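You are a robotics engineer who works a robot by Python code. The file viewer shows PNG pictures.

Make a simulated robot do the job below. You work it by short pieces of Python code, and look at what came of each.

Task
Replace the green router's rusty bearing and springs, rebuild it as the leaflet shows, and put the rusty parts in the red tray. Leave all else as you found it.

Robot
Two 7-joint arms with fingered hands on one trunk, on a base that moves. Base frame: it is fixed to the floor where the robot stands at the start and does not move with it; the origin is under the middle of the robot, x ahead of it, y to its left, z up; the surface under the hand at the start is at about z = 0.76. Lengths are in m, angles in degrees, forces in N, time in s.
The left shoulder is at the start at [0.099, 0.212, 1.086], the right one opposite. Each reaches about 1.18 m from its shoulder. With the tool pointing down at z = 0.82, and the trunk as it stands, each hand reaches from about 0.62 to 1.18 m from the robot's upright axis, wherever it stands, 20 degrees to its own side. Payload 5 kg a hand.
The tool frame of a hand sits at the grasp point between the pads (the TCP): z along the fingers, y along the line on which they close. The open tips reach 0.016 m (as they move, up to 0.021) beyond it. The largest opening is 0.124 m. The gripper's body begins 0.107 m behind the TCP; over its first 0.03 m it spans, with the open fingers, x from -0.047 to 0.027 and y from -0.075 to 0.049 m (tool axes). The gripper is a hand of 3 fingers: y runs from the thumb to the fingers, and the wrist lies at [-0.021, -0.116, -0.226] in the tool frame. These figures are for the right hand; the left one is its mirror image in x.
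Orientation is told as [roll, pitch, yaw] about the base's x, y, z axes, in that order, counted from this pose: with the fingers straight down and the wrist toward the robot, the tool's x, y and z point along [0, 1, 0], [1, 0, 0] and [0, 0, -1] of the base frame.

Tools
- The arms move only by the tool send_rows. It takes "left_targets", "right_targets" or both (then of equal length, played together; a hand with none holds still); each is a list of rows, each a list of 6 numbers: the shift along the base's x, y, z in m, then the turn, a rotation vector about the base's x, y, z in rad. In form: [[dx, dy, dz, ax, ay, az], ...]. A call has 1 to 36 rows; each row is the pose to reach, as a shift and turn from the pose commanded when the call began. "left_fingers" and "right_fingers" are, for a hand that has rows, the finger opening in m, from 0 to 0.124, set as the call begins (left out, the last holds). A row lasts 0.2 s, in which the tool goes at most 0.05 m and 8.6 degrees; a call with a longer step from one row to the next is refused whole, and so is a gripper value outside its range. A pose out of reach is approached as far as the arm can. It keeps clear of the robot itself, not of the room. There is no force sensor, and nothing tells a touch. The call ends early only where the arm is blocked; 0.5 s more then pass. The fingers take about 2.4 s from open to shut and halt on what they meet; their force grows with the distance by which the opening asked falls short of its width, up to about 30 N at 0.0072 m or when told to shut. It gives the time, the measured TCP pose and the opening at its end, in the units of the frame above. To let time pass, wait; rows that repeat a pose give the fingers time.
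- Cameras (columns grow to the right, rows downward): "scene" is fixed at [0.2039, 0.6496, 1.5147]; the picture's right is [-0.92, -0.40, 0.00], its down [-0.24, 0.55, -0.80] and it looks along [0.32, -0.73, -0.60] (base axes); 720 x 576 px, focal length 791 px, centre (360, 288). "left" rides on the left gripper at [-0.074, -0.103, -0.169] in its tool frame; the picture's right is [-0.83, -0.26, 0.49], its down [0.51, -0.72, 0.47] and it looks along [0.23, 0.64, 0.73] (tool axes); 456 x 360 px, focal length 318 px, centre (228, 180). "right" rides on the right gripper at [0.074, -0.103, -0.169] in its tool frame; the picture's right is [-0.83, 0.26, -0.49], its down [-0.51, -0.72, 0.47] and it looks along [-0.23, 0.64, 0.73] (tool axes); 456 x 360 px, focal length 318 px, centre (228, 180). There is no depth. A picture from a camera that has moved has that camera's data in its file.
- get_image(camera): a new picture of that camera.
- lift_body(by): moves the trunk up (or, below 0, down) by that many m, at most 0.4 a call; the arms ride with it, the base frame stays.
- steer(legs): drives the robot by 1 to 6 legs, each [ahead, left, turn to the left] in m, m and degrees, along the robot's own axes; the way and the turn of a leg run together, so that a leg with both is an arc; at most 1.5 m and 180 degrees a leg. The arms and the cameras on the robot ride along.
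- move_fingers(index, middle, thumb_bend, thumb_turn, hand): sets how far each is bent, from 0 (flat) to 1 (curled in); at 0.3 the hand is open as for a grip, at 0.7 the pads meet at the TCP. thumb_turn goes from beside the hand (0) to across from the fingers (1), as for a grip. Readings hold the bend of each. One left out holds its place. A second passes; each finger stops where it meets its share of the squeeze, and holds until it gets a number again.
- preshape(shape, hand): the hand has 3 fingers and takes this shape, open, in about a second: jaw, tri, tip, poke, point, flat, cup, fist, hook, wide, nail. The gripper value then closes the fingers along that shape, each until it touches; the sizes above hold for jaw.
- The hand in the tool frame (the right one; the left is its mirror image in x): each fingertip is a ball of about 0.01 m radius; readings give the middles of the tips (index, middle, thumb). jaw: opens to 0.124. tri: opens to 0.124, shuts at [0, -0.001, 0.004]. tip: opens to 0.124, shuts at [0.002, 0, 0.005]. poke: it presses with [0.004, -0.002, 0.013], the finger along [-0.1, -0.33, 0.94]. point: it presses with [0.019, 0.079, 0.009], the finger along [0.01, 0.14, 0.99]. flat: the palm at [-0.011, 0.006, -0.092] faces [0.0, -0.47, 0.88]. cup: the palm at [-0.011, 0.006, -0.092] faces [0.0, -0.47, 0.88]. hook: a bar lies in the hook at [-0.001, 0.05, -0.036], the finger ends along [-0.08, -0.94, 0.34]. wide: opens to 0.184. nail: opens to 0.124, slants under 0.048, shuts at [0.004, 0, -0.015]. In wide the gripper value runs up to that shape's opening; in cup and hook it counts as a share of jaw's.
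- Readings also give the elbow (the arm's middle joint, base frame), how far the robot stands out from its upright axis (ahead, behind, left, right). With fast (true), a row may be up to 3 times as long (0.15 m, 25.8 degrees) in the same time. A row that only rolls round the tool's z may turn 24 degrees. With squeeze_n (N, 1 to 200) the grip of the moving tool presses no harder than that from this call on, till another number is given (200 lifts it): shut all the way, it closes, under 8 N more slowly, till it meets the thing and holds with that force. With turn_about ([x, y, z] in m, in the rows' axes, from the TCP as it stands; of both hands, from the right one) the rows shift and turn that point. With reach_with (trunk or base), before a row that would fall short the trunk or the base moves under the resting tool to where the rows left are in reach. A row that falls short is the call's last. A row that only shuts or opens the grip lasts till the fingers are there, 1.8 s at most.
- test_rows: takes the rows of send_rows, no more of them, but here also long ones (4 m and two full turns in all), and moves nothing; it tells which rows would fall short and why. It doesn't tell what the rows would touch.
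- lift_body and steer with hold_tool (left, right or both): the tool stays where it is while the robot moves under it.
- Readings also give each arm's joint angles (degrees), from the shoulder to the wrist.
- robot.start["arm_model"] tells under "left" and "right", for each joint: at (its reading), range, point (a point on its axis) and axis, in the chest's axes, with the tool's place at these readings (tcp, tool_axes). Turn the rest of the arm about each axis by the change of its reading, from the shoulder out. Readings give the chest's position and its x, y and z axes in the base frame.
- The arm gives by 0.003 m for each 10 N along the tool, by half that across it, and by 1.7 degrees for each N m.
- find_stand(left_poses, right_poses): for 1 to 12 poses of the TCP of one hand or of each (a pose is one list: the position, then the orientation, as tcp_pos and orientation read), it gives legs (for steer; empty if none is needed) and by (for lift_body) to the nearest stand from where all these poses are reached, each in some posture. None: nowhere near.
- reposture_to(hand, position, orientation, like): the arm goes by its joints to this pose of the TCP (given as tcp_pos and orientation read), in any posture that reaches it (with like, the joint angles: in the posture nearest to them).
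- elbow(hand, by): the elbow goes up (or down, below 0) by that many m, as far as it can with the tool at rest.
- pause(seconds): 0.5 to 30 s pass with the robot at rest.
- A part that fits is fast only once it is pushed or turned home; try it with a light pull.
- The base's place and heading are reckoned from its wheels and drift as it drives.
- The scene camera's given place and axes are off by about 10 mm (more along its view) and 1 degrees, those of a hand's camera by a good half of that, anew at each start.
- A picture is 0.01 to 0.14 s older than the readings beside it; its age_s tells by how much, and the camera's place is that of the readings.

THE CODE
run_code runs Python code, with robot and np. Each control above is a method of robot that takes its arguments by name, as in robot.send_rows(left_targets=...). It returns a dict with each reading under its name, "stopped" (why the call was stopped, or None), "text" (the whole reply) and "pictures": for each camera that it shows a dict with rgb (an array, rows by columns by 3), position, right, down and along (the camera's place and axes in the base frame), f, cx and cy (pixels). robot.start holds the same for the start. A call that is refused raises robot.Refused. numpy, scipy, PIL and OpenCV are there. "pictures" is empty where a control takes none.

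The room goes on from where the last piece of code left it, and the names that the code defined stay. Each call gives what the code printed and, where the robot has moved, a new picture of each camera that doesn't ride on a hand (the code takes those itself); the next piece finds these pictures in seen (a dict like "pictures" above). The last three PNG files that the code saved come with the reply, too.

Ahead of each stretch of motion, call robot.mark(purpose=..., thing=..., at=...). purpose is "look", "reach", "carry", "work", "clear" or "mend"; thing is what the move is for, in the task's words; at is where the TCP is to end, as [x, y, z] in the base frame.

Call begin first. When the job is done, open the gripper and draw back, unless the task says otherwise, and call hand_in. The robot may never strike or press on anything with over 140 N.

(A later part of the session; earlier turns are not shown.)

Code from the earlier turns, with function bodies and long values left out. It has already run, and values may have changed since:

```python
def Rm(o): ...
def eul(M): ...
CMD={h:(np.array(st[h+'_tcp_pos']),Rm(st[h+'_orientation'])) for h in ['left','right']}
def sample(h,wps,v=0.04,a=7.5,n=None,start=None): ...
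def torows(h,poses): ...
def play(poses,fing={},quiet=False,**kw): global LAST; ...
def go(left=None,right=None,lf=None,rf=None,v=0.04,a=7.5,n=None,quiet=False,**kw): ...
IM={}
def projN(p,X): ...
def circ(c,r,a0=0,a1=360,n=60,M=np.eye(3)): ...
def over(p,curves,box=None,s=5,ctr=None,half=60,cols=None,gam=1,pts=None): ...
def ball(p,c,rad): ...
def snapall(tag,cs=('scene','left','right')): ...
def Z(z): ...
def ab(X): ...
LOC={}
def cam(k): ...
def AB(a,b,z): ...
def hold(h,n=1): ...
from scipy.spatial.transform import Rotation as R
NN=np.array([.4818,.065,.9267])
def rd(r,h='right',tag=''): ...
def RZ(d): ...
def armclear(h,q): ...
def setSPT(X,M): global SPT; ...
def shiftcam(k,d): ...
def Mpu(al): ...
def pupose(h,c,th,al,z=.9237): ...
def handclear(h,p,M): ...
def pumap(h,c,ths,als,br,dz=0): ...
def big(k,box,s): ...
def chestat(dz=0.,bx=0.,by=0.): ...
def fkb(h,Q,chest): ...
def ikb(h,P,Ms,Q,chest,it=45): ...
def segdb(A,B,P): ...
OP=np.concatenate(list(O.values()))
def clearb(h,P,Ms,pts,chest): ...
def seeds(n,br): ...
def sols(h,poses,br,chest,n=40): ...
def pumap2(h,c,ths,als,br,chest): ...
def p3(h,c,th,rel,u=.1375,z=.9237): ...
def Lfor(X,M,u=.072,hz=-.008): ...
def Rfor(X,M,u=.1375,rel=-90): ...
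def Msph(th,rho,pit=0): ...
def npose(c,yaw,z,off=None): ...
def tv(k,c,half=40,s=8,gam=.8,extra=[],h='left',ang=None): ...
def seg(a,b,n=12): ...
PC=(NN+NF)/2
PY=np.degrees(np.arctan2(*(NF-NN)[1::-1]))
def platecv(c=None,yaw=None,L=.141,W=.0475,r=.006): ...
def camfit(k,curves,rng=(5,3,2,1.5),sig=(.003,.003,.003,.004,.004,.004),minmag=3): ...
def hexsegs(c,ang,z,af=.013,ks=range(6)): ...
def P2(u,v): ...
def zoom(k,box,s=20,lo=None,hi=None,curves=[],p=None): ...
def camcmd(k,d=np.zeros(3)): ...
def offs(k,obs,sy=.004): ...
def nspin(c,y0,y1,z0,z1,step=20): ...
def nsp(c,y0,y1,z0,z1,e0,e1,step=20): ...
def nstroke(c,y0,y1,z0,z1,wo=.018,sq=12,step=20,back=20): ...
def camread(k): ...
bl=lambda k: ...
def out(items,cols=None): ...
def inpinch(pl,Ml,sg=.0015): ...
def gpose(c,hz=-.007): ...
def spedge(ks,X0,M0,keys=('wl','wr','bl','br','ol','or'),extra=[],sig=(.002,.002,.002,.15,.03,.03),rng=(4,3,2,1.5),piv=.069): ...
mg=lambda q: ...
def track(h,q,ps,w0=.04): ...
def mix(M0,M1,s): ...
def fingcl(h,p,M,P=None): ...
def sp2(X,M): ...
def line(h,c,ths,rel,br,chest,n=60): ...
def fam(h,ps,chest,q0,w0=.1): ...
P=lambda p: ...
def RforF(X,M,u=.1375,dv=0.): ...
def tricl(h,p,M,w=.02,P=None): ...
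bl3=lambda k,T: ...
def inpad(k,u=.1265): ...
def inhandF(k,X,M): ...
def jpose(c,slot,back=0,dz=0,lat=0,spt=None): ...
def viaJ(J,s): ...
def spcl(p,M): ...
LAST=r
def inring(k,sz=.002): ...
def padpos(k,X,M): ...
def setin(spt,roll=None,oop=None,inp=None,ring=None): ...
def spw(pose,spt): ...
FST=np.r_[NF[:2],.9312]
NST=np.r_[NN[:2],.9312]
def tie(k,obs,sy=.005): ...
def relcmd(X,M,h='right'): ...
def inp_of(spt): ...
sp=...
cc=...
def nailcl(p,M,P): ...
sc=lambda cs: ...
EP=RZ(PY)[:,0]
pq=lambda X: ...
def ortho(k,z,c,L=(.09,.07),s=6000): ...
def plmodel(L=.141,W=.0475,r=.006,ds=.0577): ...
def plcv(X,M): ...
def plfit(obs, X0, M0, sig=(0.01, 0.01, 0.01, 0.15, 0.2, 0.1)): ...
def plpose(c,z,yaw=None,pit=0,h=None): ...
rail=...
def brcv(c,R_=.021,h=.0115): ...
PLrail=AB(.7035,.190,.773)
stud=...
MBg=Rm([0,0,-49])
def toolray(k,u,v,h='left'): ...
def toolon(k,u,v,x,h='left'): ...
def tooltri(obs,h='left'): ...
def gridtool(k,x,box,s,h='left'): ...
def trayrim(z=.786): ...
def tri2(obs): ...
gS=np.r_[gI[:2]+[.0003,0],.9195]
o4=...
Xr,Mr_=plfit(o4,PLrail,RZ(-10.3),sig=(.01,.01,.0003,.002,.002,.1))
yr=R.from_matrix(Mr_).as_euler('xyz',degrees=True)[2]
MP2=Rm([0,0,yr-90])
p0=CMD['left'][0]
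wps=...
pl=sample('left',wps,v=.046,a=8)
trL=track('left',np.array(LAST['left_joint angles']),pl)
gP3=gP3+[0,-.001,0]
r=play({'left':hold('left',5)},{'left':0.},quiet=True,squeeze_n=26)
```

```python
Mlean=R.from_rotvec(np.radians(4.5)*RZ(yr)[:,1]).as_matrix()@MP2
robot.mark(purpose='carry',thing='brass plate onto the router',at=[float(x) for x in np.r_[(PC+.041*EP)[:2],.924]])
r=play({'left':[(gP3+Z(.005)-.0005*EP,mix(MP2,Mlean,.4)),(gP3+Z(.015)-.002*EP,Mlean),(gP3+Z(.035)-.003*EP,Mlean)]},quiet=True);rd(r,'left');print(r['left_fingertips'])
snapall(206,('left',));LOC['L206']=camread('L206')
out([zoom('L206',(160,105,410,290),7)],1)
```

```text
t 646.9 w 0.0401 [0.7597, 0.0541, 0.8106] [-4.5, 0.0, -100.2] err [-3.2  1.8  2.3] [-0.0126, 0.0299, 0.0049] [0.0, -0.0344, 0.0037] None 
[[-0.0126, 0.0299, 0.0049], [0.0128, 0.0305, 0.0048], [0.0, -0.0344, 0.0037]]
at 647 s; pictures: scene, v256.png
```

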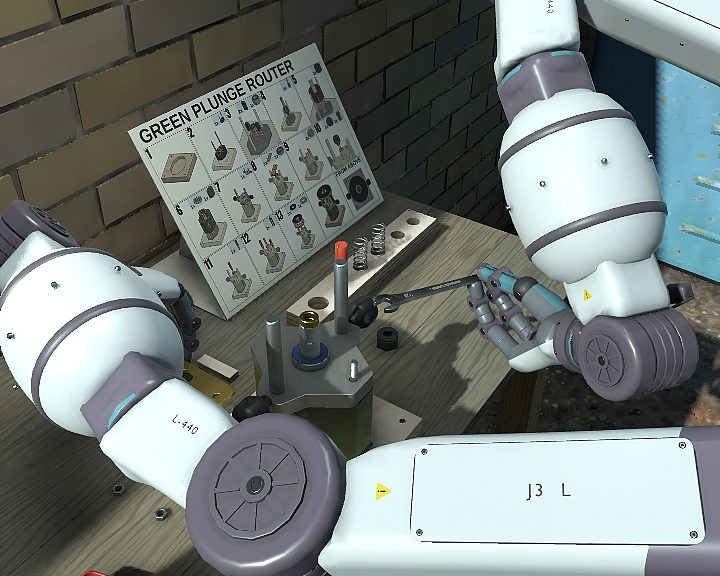

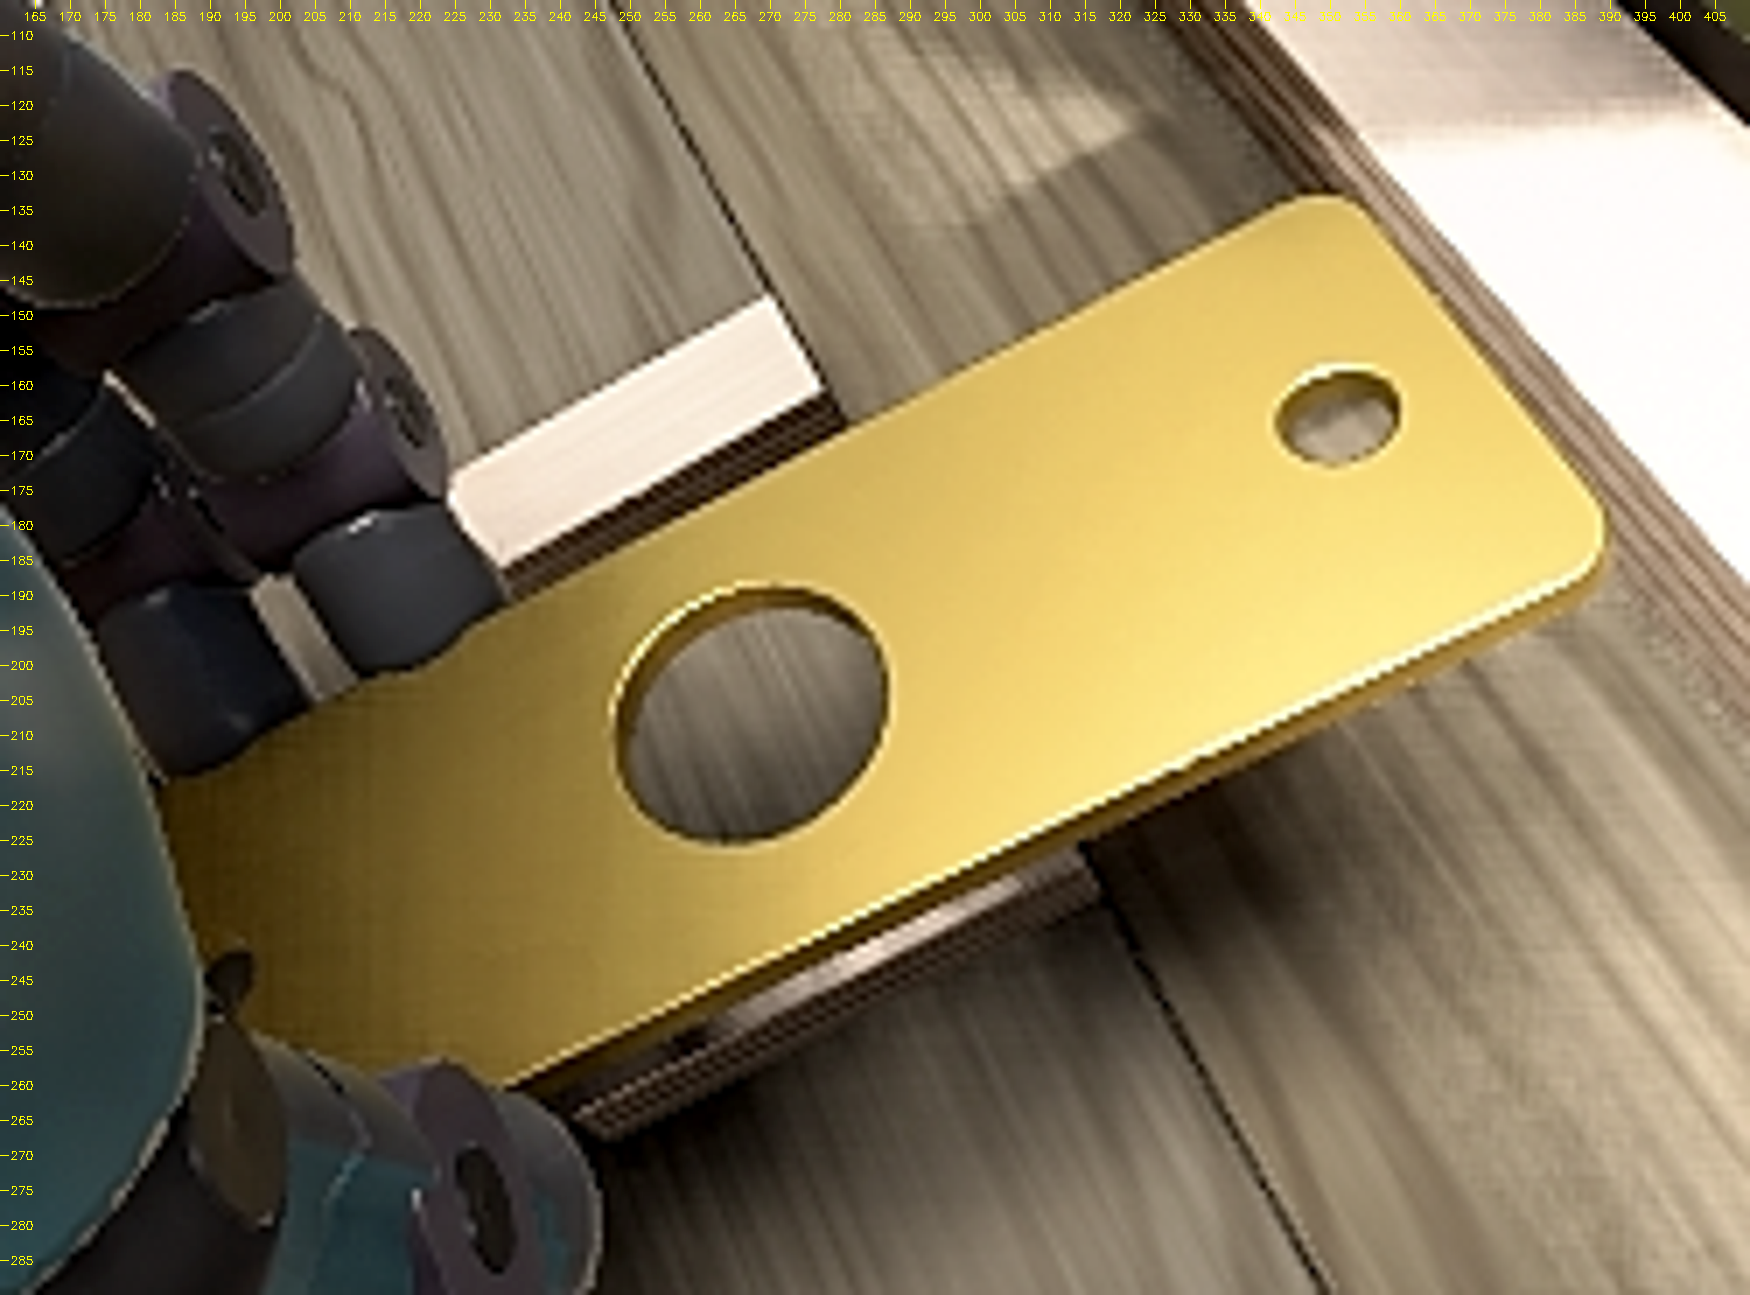

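```python
def plobs(k,n,cor1,cor2,end,top,bot,hole):
    return [(k,'n',*n),(k,0,*cor1),(k,0,*cor2),(k,0,*end)]+[(k,0,*p) for p in top+bot]+[(k,1,*p) for p in hole]
o6=plobs('L206',(351,164.3),(349,132.6),(389.7,181),(372,155.5),[(300,156),(240,186.5)],[(350,205),(250,251.5)],[(287.3,203),(265,226),(247.3,210),(268,188.3)])
X,M=plfit(o6,Xr+Z(.035),Mr_);l=IM['L206']['last'];Ml=CMD['left'][1];pr=np.array(l['left_tcp_pos']);T=pr+np.array(l['left_fingertips'])@Ml.T;print('tips in plate frame',(((T-X)@M)*1e3).round(1).tolist())
PLR=(Ml.T@(X-pr),Ml.T@M);print(PLR[0])
ERR=np.array([-.002,.0006,.003])
def plp(c,z,yaw=None,pit=0):
    p,M=plpose(c,z,yaw,pit,PLR);return p-ERR,M
wps=[plp(X,.90,yr,1),plp(AB(.675,.178,0),.975,yr,1),plp(AB(.61,.158,0),.992,PY,1),plp(PC+.01*EP,.99,PY,1),(*plp(PC,.981,PY,1),.02)]
pl=sample('left',wps,v=.046,a=6)
for p in pl:
    Xp,Mp=spw((p[0]+ERR,p[1]),PLR);c=plcv(Xp,Mp)[0];print(ab(Xp).round(3),round(np.linalg.norm(OP[:,None]-c[None,::2],axis=2).min(),3),round(tricl('left',*p,w=.045),3),round(np.linalg.norm(sp[:,None]-c[None,::2],axis=2).min(),3))
r=robot.test_rows(left_targets=torows('left',pl));print(r['text'].split('fingertips at')[0][:200])
```

```text
res [ 0.6  0.3 -0.2  0.6 -0.4  0.6  0.2 -0.2  1.5 -2.4 -2.5 -1.1 -1.2] sd [0.0002 0.0005 0.0009 0.0129 0.0166 0.0112]
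X [0.7208 0.0625 0.8109] rel PC [ 178.9   34.1 -109.8] roll,pitch,yaw [-1.  -1.5 -9.6]
tips in plate frame [[26.3, -31.5, -5.4], [51.6, -32.3, -8.0], [39.7, 32.7, -4.4]]
[-0.0397 -0.0014  0.0028]
[0.699 0.19  0.838] 0.043 0.098 0.129
[0.698 0.19  0.882] 0.042 0.112 0.105
[0.691 0.186 0.924] 0.028 0.115 0.09
[0.678 0.18  0.965] 0.048 0.107 0.077
[0.645 0.169 0.983] 0.06 0.085 0.047
[0.604 0.158 0.992] 0.035 0.065 0.026
[0.562 0.154 0.991] 0.032 0.05 0.027
[0.526 0.152 0.987] 0.034 0.028 0.023
[0.52  0.152 0.981] 0.034 0.022 0.019
every row is in reach
left
at 647 s; pictures: scene
```

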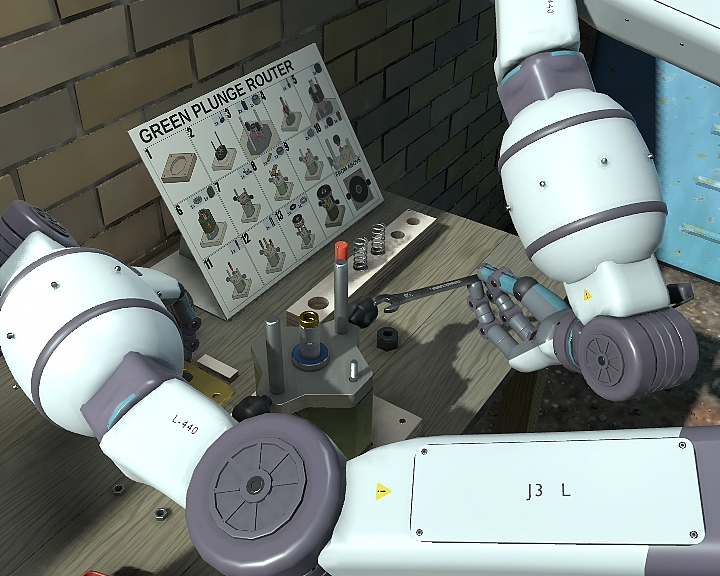

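```python
r=play({'left':pl},quiet=True);rd(r,'left');print(r['left_fingertips'])
snapall(207);LOC['L207']=camread('L207')
Xe,Me=spw((np.array(r['left_tcp_pos']),CMD['left'][1]),PLR)
out([zoom('L207',(160,105,410,290),7,curves=plcv(Xe,Me)+[circ(np.r_[PC[:2],.9671],.0105)]),zoom('S207',(240,260,390,400),6)],1)
```

```text
t 649.1 w 0.0401 [0.5777, 0.0471, 0.9782] [-6.7, 1.0, -99.4] err [-2.1 -0.6  2.2] [-0.0126, 0.0299, 0.0049] [0.0, -0.0344, 0.0037] None 
[[-0.0126, 0.0299, 0.0049], [0.0128, 0.0305, 0.0048], [0.0, -0.0344, 0.0037]]
at 649 s; pictures: scene, v257.png
```

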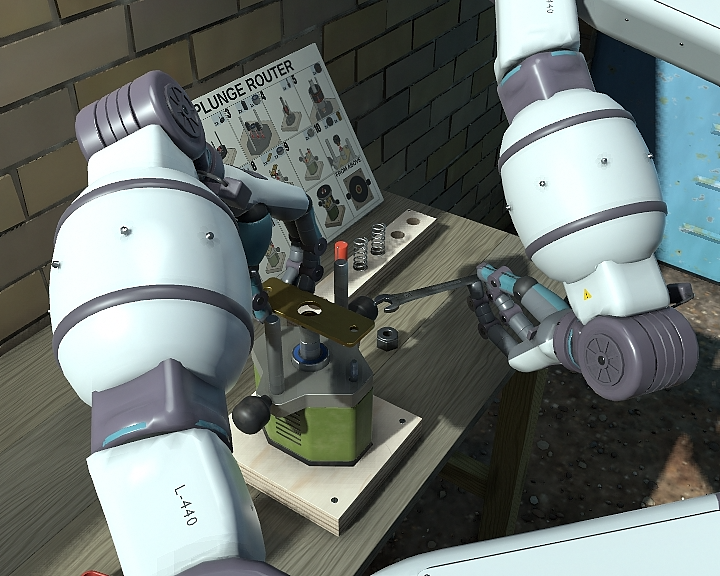

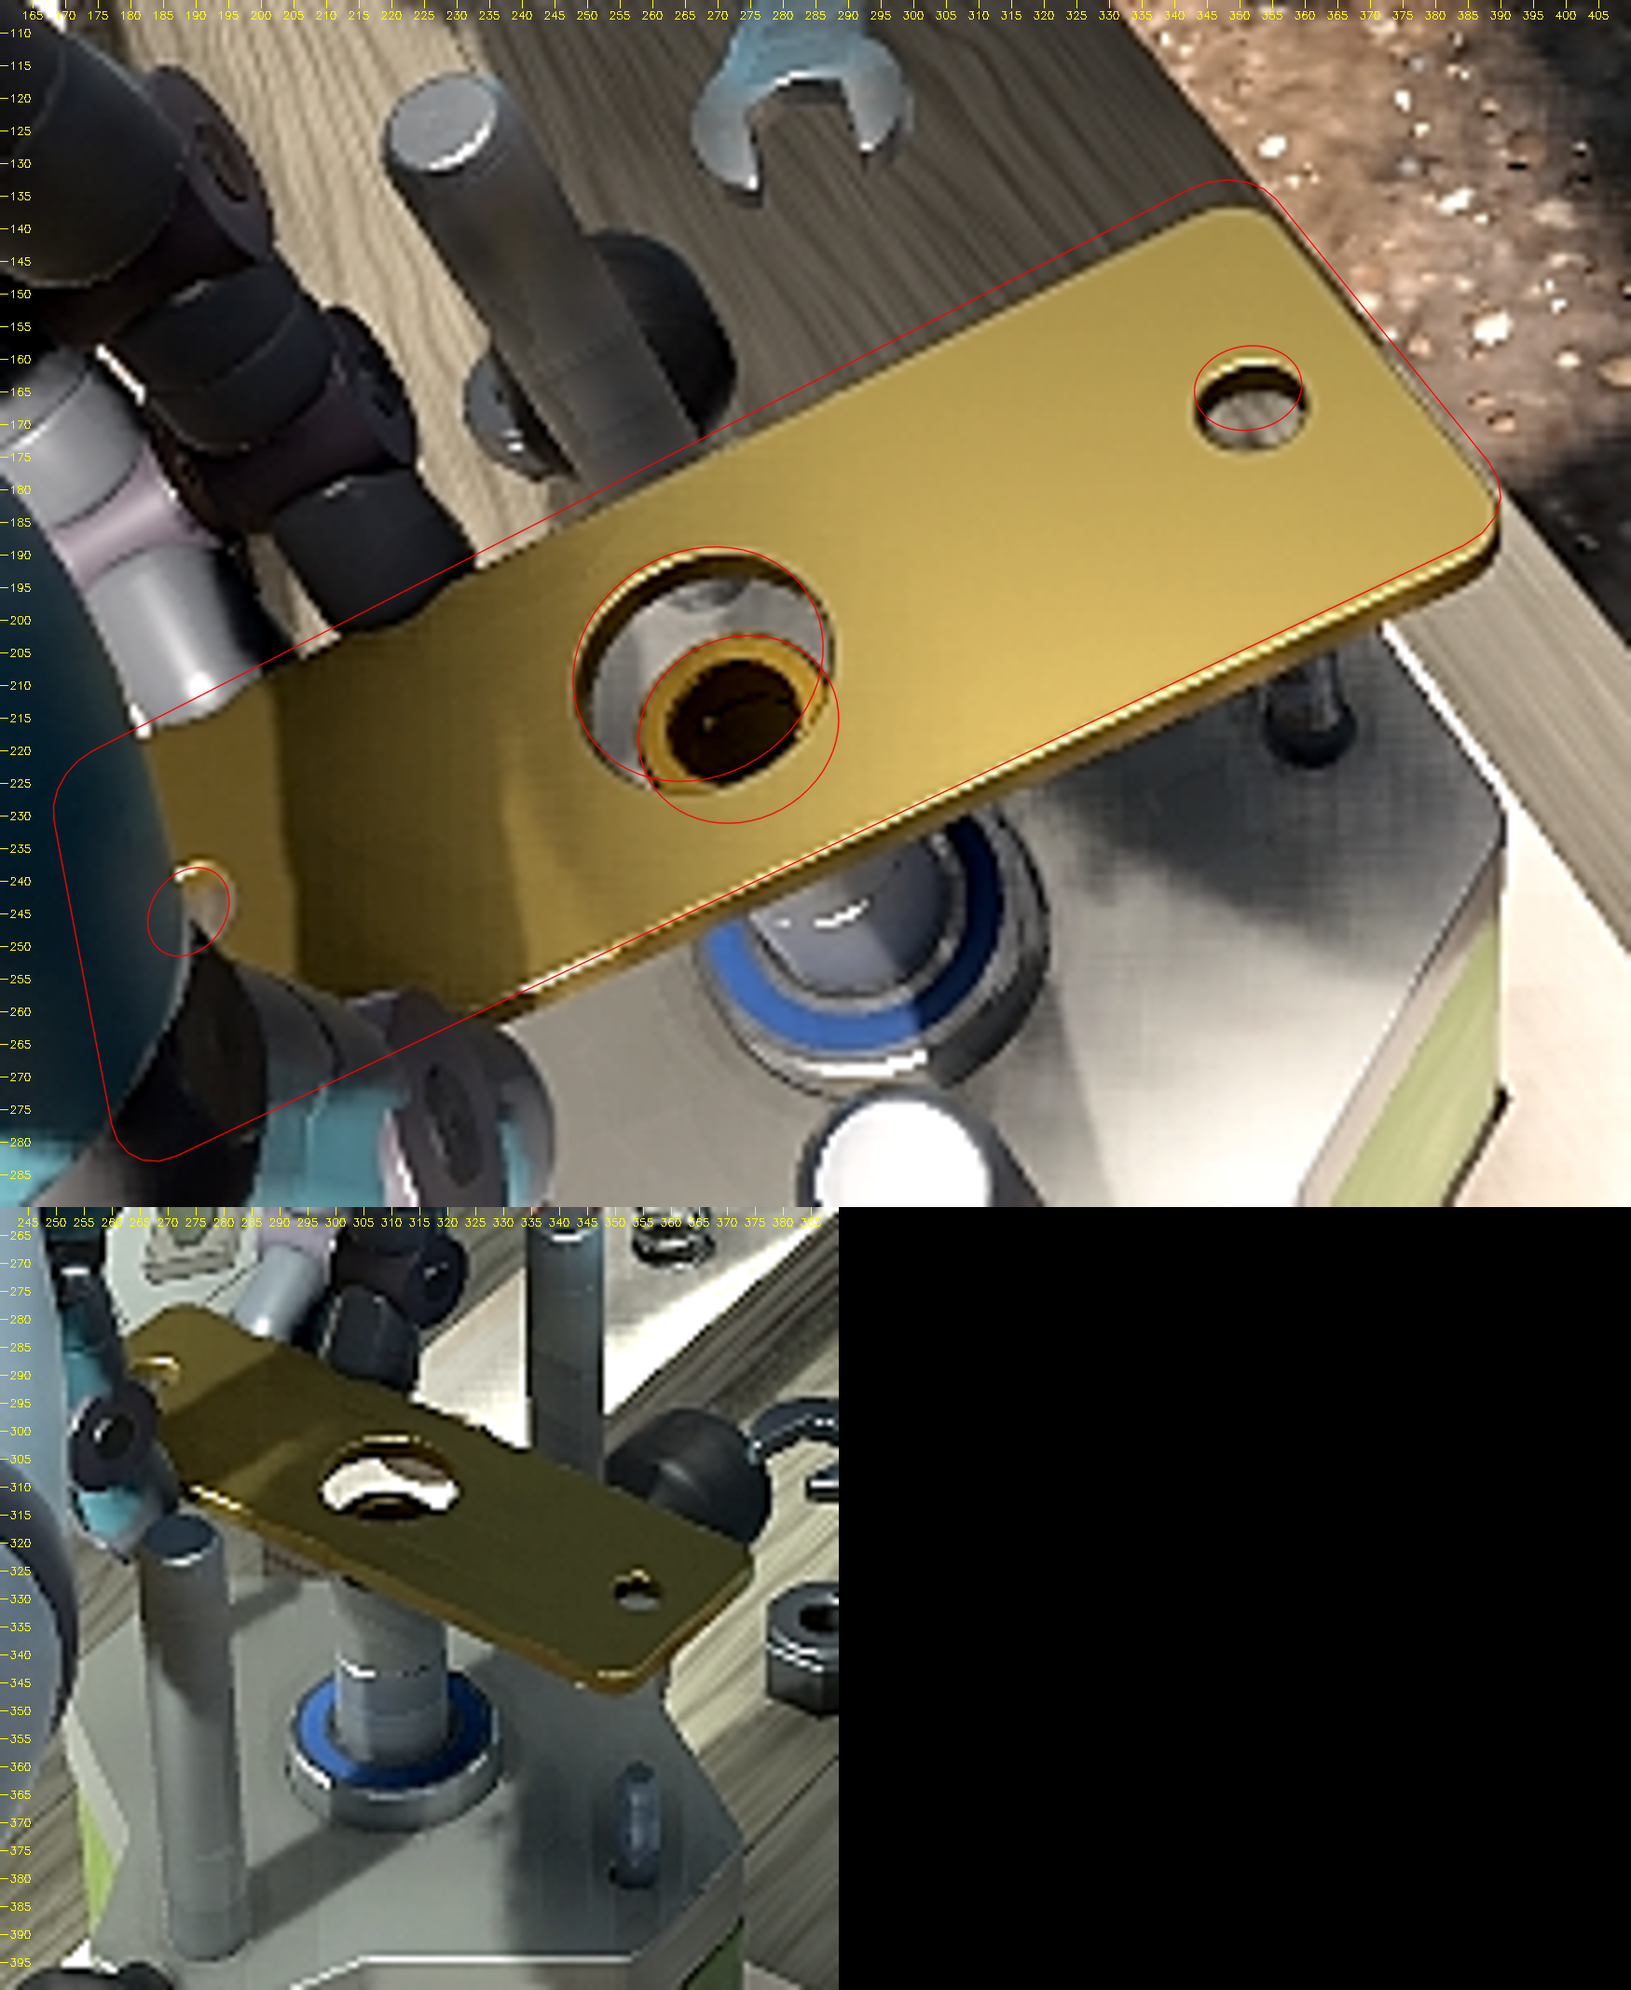

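```python
CT=np.r_[PC[:2],.9671]
print(projN(cam('S207'),CT),projN(cam('S207'),np.r_[PC[:2],.9165]),projN(cam('S207'),NST))
tie('L207',[(CT,(272.6,216)),(np.r_[NN[:2],.9085],(361,216.3))])
o7=plobs('L207',(351.8,167.2),(349,136.6),(389.8,184),(372,159),[(300,158.5),(245,186.5)],[(350,207.3),(250,252)],[(288,205),(262,226.8),(247.8,211),(268,189.3)])+[('S207','c',309.5-.3,308.7+.5),('S207','n',354.2-1.2,328.5+.7)]
X,M=plfit(o7,Xe,Me)
```

```text
[308.9803 316.5398] [310.286  351.7172] [353.1888 361.6602]
L207 hand offset mm [ 0.1 -0.3 -1. ] [-0.24 -0.25  0.21] res [ 1.   0.3 -1.1 -0.2]
res [ 0.1  1.5  0.2 -0.   0.  -0.9  1.2  0.5  1.4 -2.5 -2.4 -1.8 -2.7  0.8 -1.6  2.1 -2.1] sd [0.0001 0.0004 0.0006 0.0115 0.0126 0.0088]
X [0.5389 0.0542 0.9766] rel PC [ 0.4 -2.  55.9] roll,pitch,yaw [ 0.6  0.  -9.4]
at 649 s; pictures: none, as the robot has not moved
```

```python
PLH=relcmd(X+[0,.0005,.0007],M,'left')
pl=[plpose(PC,z) for z in(.974,.969,.962,.953,.945,.940)]
print([round(tricl('left',*p,w=.045,P=cc),4) for p in pl])
r=play({'left':pl},quiet=True);rd(r,'left');print(r['left_fingertips'])
snapall(208);LOC['L208']=camread('L208')
Xe,Me=spw(CMD['left'],PLH)
out([zoom('L208',(160,105,410,290),7,curves=plcv(Xe,Me)+[circ(CT,.0105),circ(NST,.003),circ(FST,.003)]),zoom('S208',(260,295,390,400),7)],1)
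```

```text
[np.float64(0.0131), np.float64(0.0131), np.float64(0.0131), np.float64(0.0131), np.float64(0.0131), np.float64(0.0131)]
 t 650.6 w 0.0397 [0.5798, 0.0498, 0.9408] [-7.1, 0.6, -99.0] err [0.  0.2 2.2] [-0.0112, 0.0294, 0.0054] [0.001, -0.0325, 0.0039] None 
[[-0.0112, 0.0294, 0.0054], [0.0128, 0.0305, 0.0048], [0.001, -0.0325, 0.0039]]
at 651 s; pictures: scene, v258.png
```

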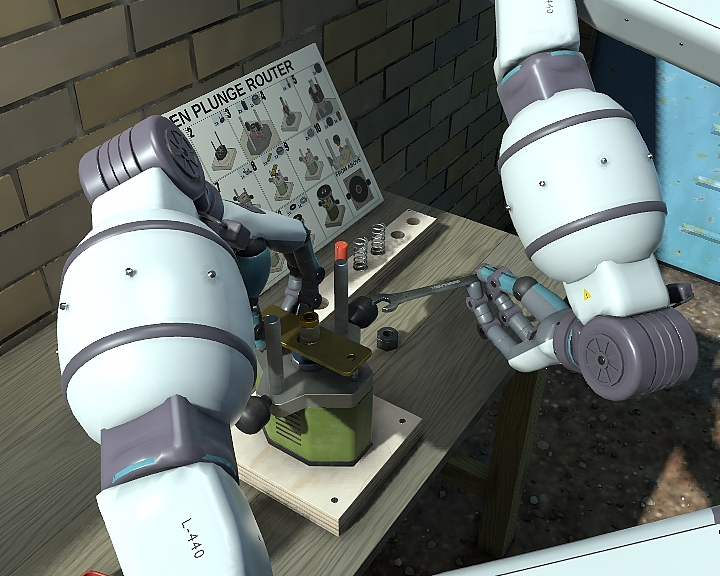

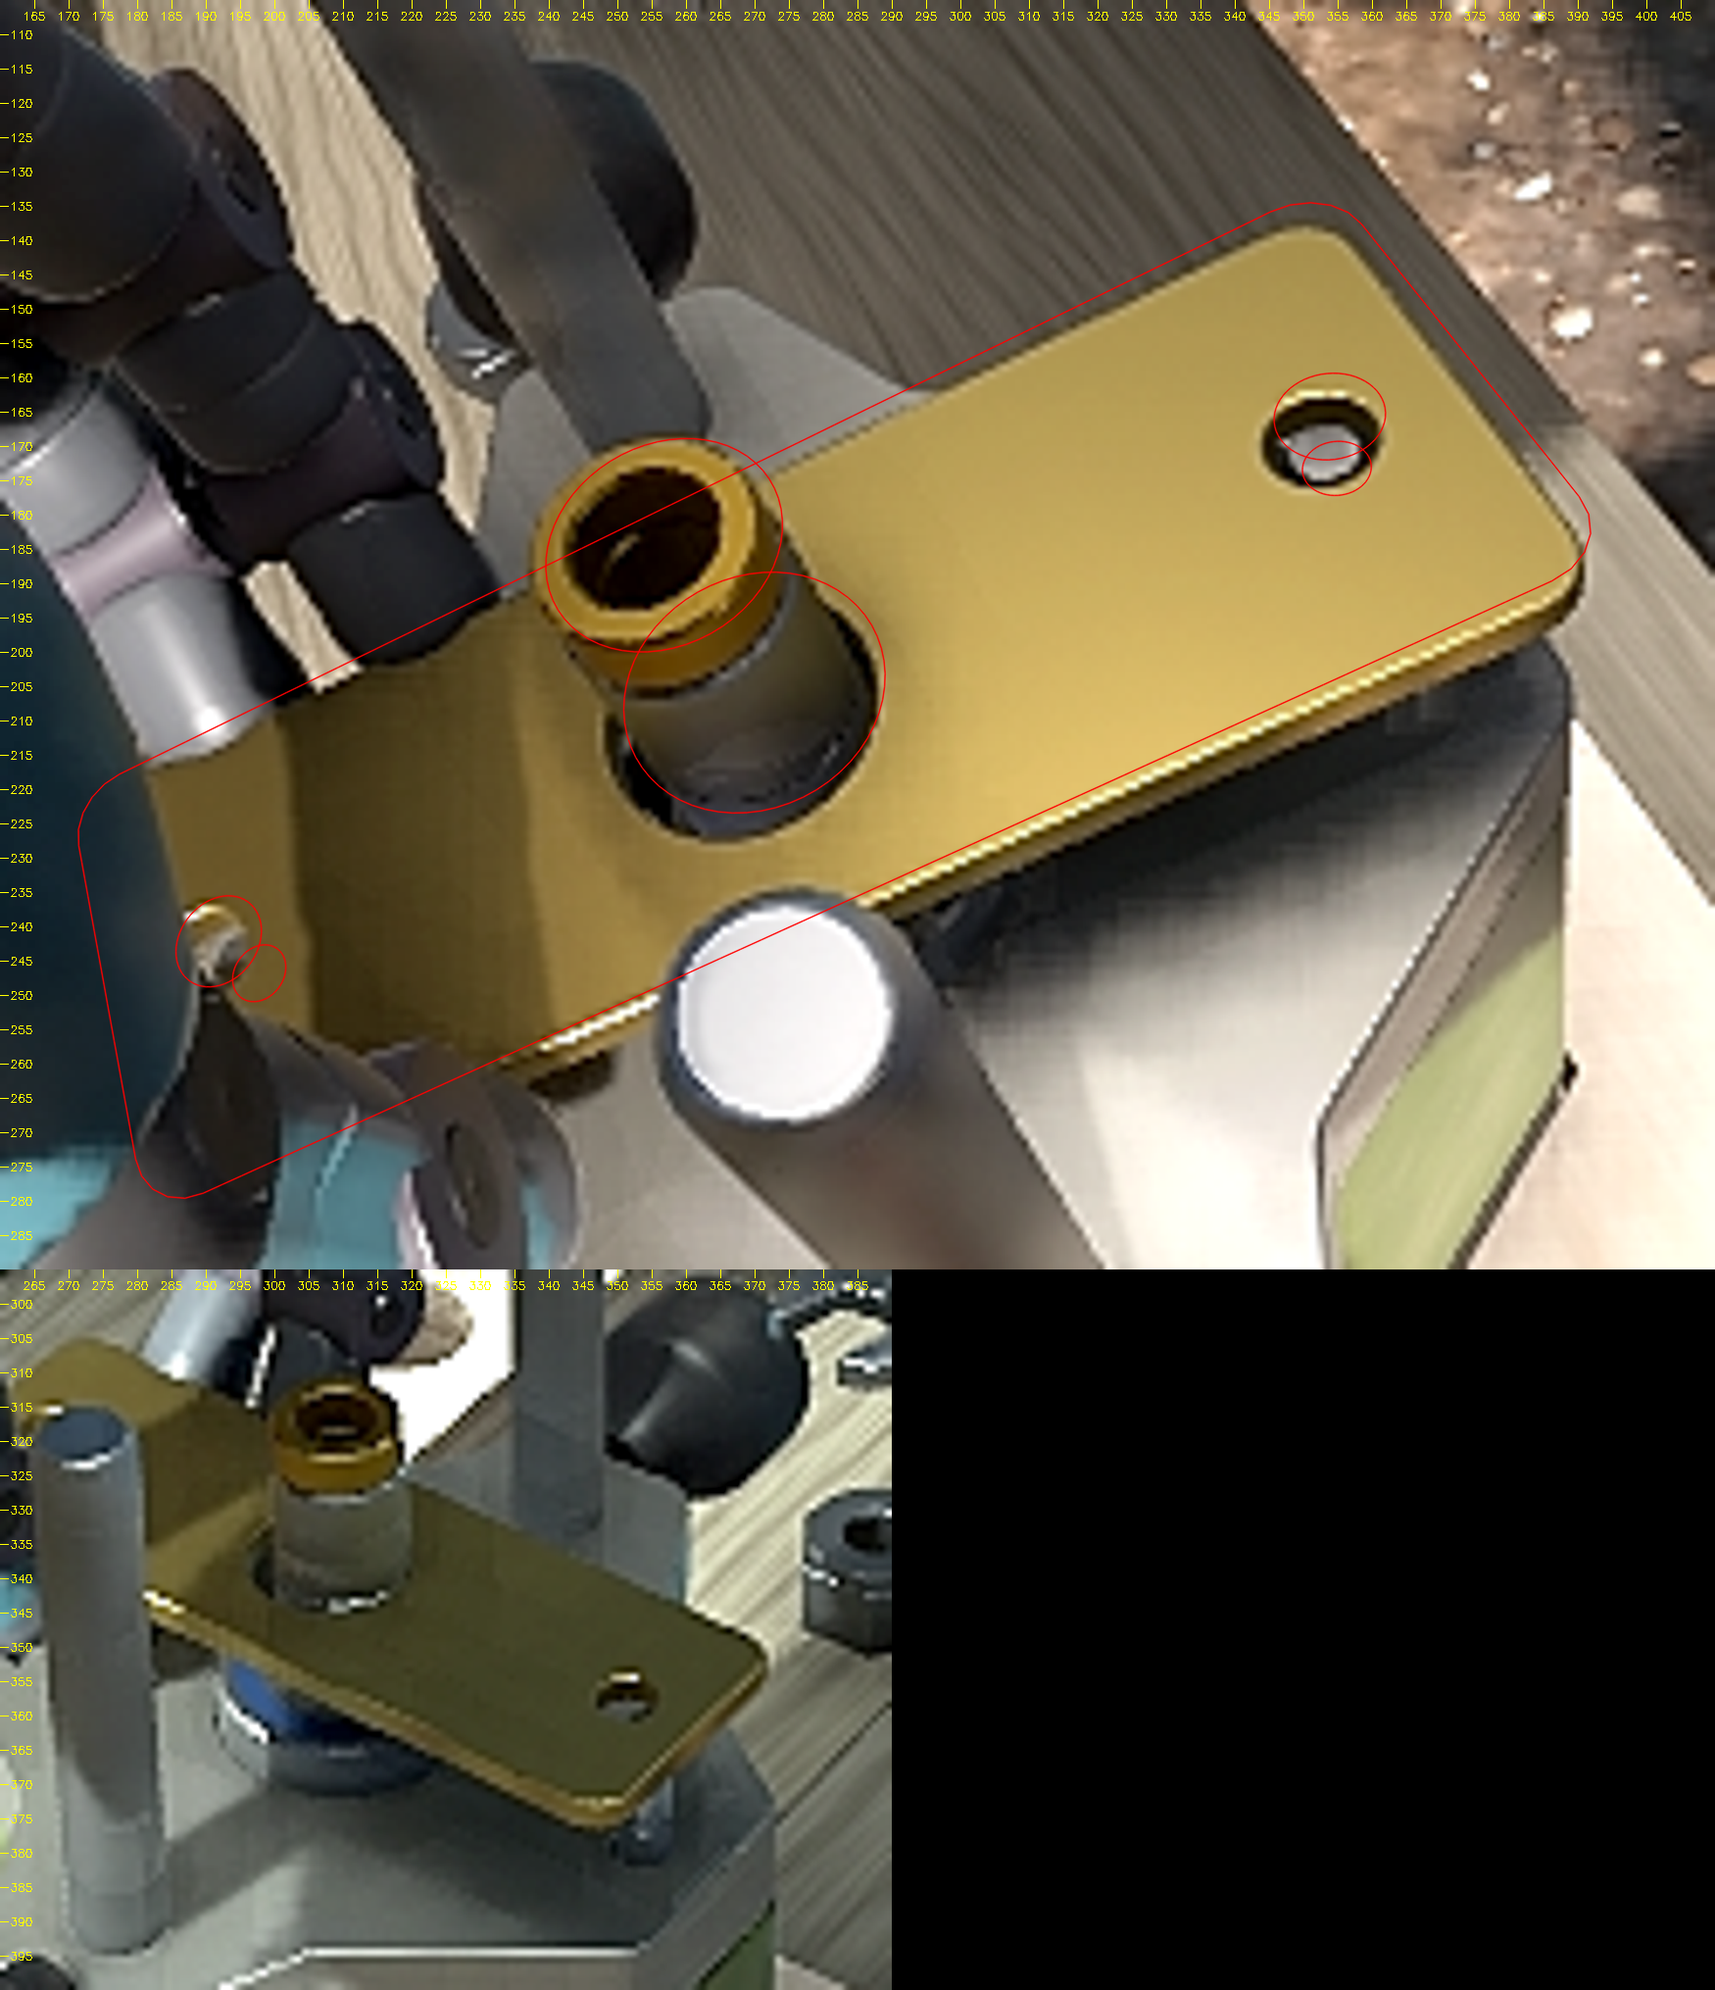

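```python
tie('L208',[(CT,(254,183.5)),(NST,(352.7,170.8))])
o8=plobs('L208',(352.6,168.9),(350.5,138),(390.5,186),(373,160.5),[(300,160.8),(235,193)],[(350,210.5),(245,255.8)],[(288.3,207),(264,227.7),(248.2,212)])+[('L208','f',190.8,243),('S208','n',351.2-1.2,357.3+.7)]
X,M=plfit(o8,Xe,Me)
for s,nm in((-1,'near'),(1,'far')): h=X+M@[s*.0577,0,0];print(nm,((h-(NST if s<0 else FST))@RZ(PY)*1e3).round(1))
```

```text
L208 hand offset mm [-0.7  0.7 -0.7] [ 0.1  -0.43 -0.34] res [ 0.2 -1.1  0.   1.3]
res [ 0.9  2.3  0.1  0.1  0.  -0.1  2.  -0.8 -0.4 -2.5 -1.7 -2.4  0.3  2.1  0.4 -0.9] sd [0.0001 0.0002 0.0004 0.0119 0.008  0.0055]
X [0.5403 0.0579 0.9381] rel PC [ 1.2  1.9 17.4] roll,pitch,yaw [  0.4   1.1 -10.9]
near [1.3 4.  8.1]
far [ 1.2 -0.2  5.8]
at 651 s; pictures: none, as the robot has not moved
```

```python
PLH=relcmd(X,M,'left')
pl=[plpose(PC,z,PY,.5) for z in(.938,.937,.934,.931,.928)]
r=play({'left':pl},quiet=True);rd(r,'left');print(r['left_fingertips'])
snapall(209);LOC['L209']=camread('L209')
Xe,Me=spw(CMD['left'],PLH)
out([zoom('L209',(160,105,410,290),7),zoom('S209',(260,295,390,400),7)],1)
```

```text
t 652.0 w 0.0401 [0.5768, 0.0494, 0.9318] [-6.5, 0.1, -96.9] err [-1.7  0.   2.9] [-0.0112, 0.0294, 0.0054] [0.001, -0.0325, 0.0039] None 
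[[-0.0112, 0.0294, 0.0054], [0.0123, 0.0305, 0.0049], [0.001, -0.0325, 0.0039]]
at 652 s; pictures: scene, v259.png
```

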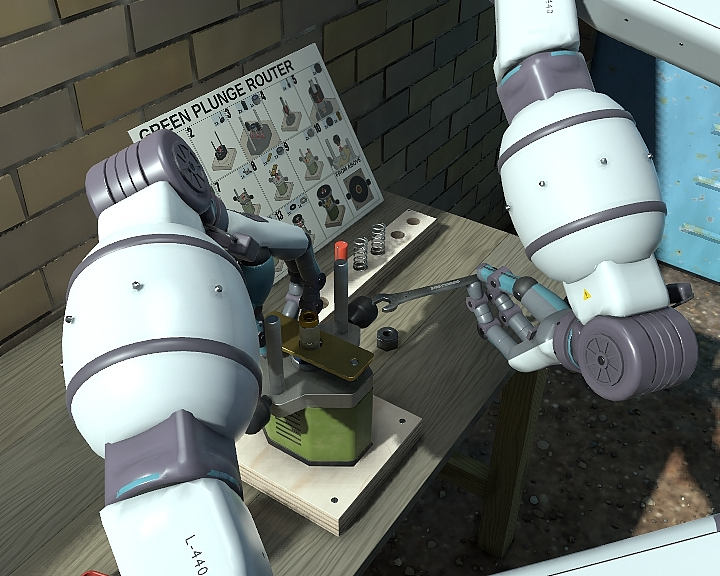

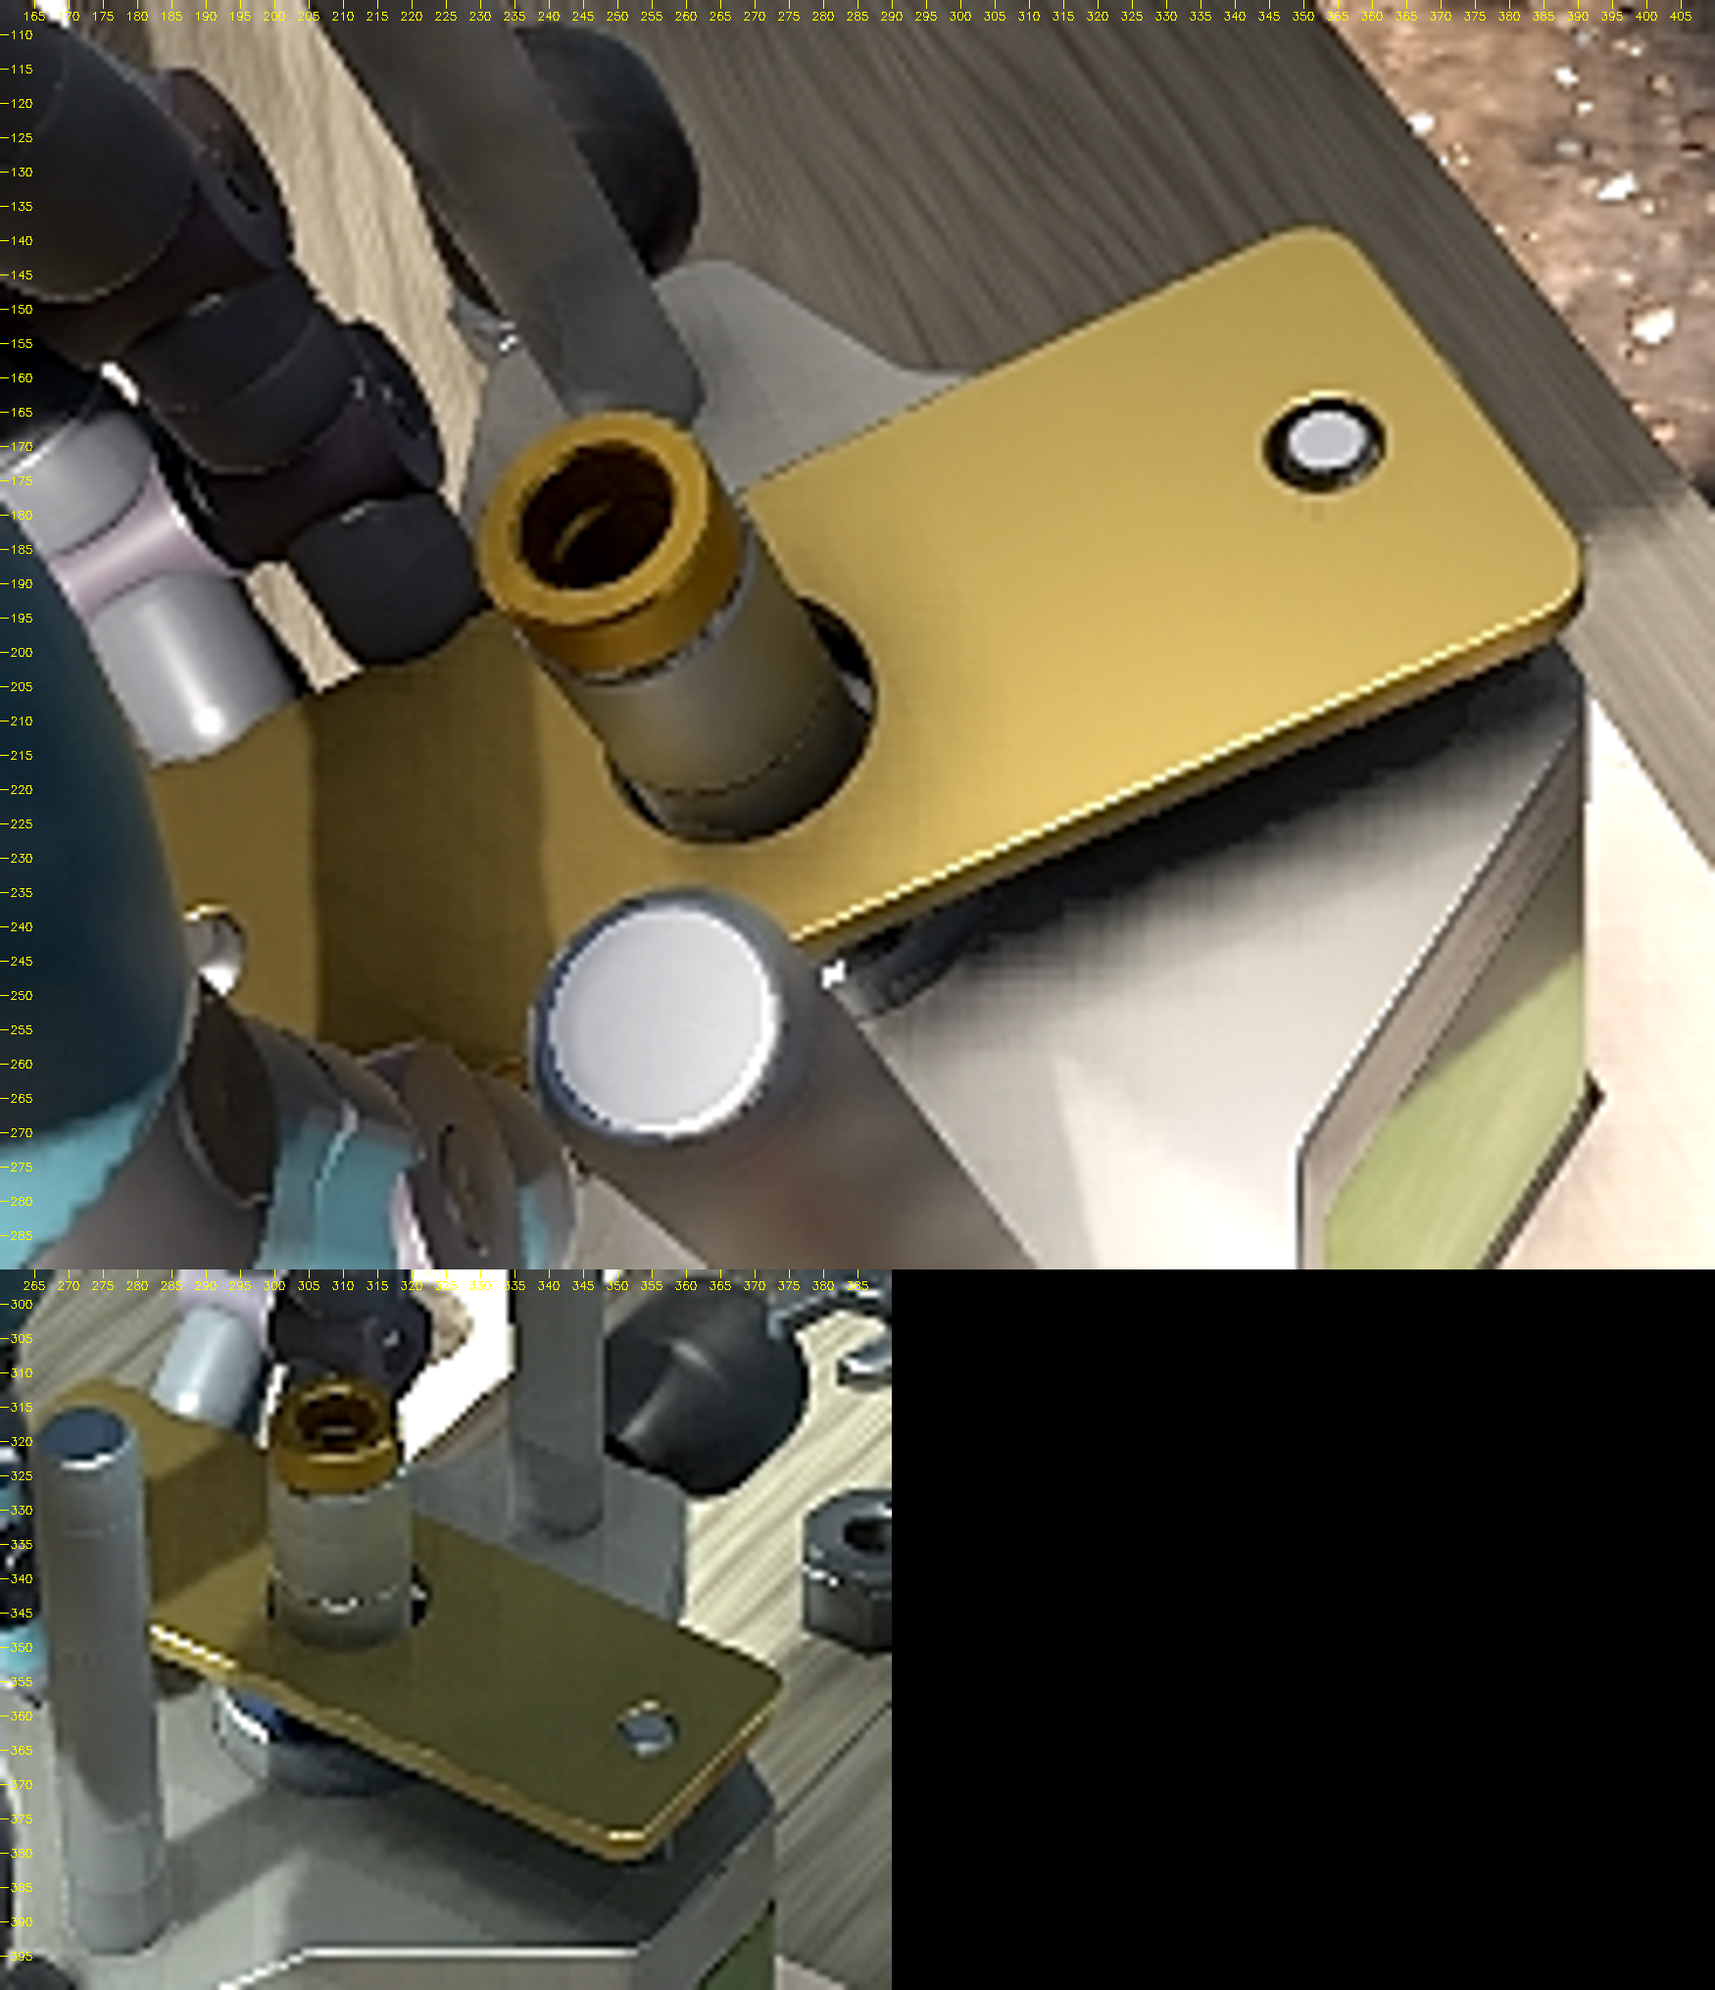

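```python
snapall(210)
out([IM['S210']['rgb'],IM['L210']['rgb'],IM['R210']['rgb']])
```

```text
at 652 s; pictures: v260.png
```

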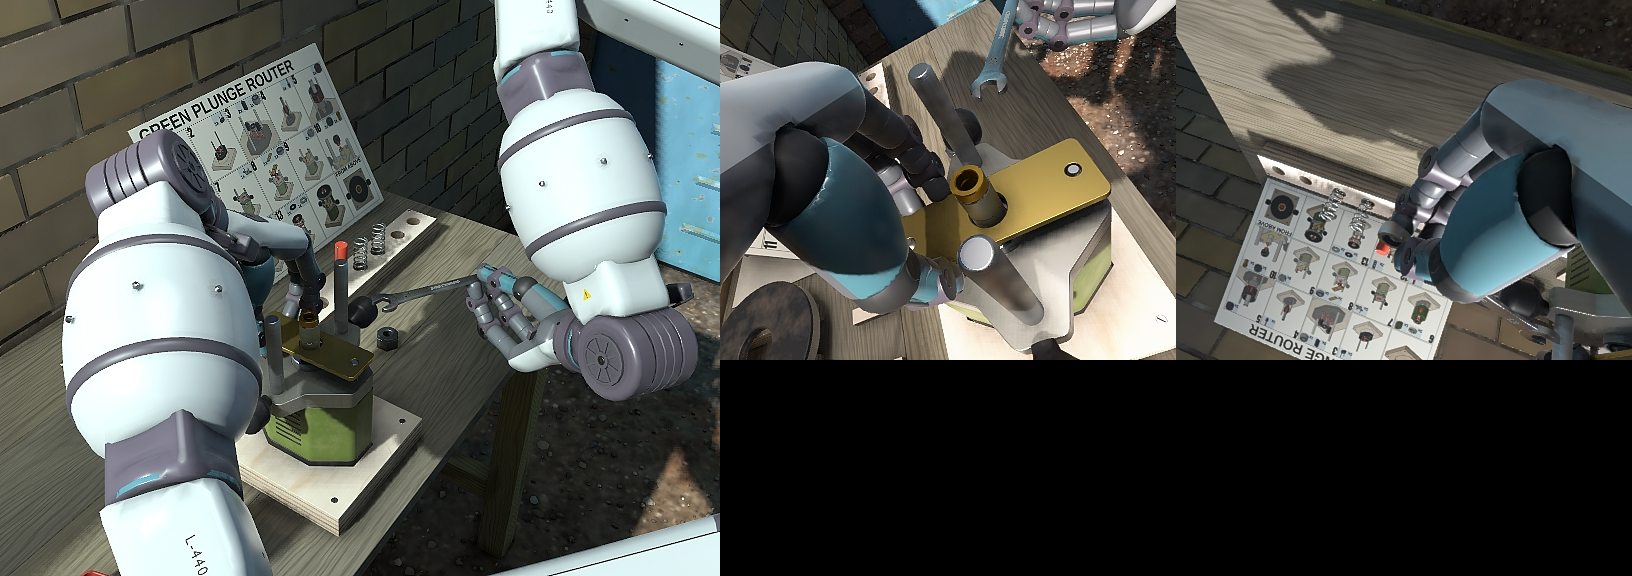

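```python
p,M=plpose(PC,.9205,PY,0)
print(p,eul(M))
robot.mark(purpose='carry',thing='brass plate',at=p.tolist())
r=go(left=[(p,M,.003)],quiet=True);rd(r,'left')
snapall(211,('scene','left'))
out([big('L211',(160,130,420,300),4),big('S211',(260,290,400,410),6)])
```

```text
[0.5785 0.0494 0.9218] [ -5.8476  -0.0395 -96.8404]
 t 653.1 w 0.0401 [0.5764, 0.0499, 0.925] [-6.2, 0.0, -96.9] err [-2.1  0.5  3.2] [-0.0112, 0.0294, 0.0054] [0.001, -0.0325, 0.0039] None
at 653 s; pictures: scene, v261.png
```

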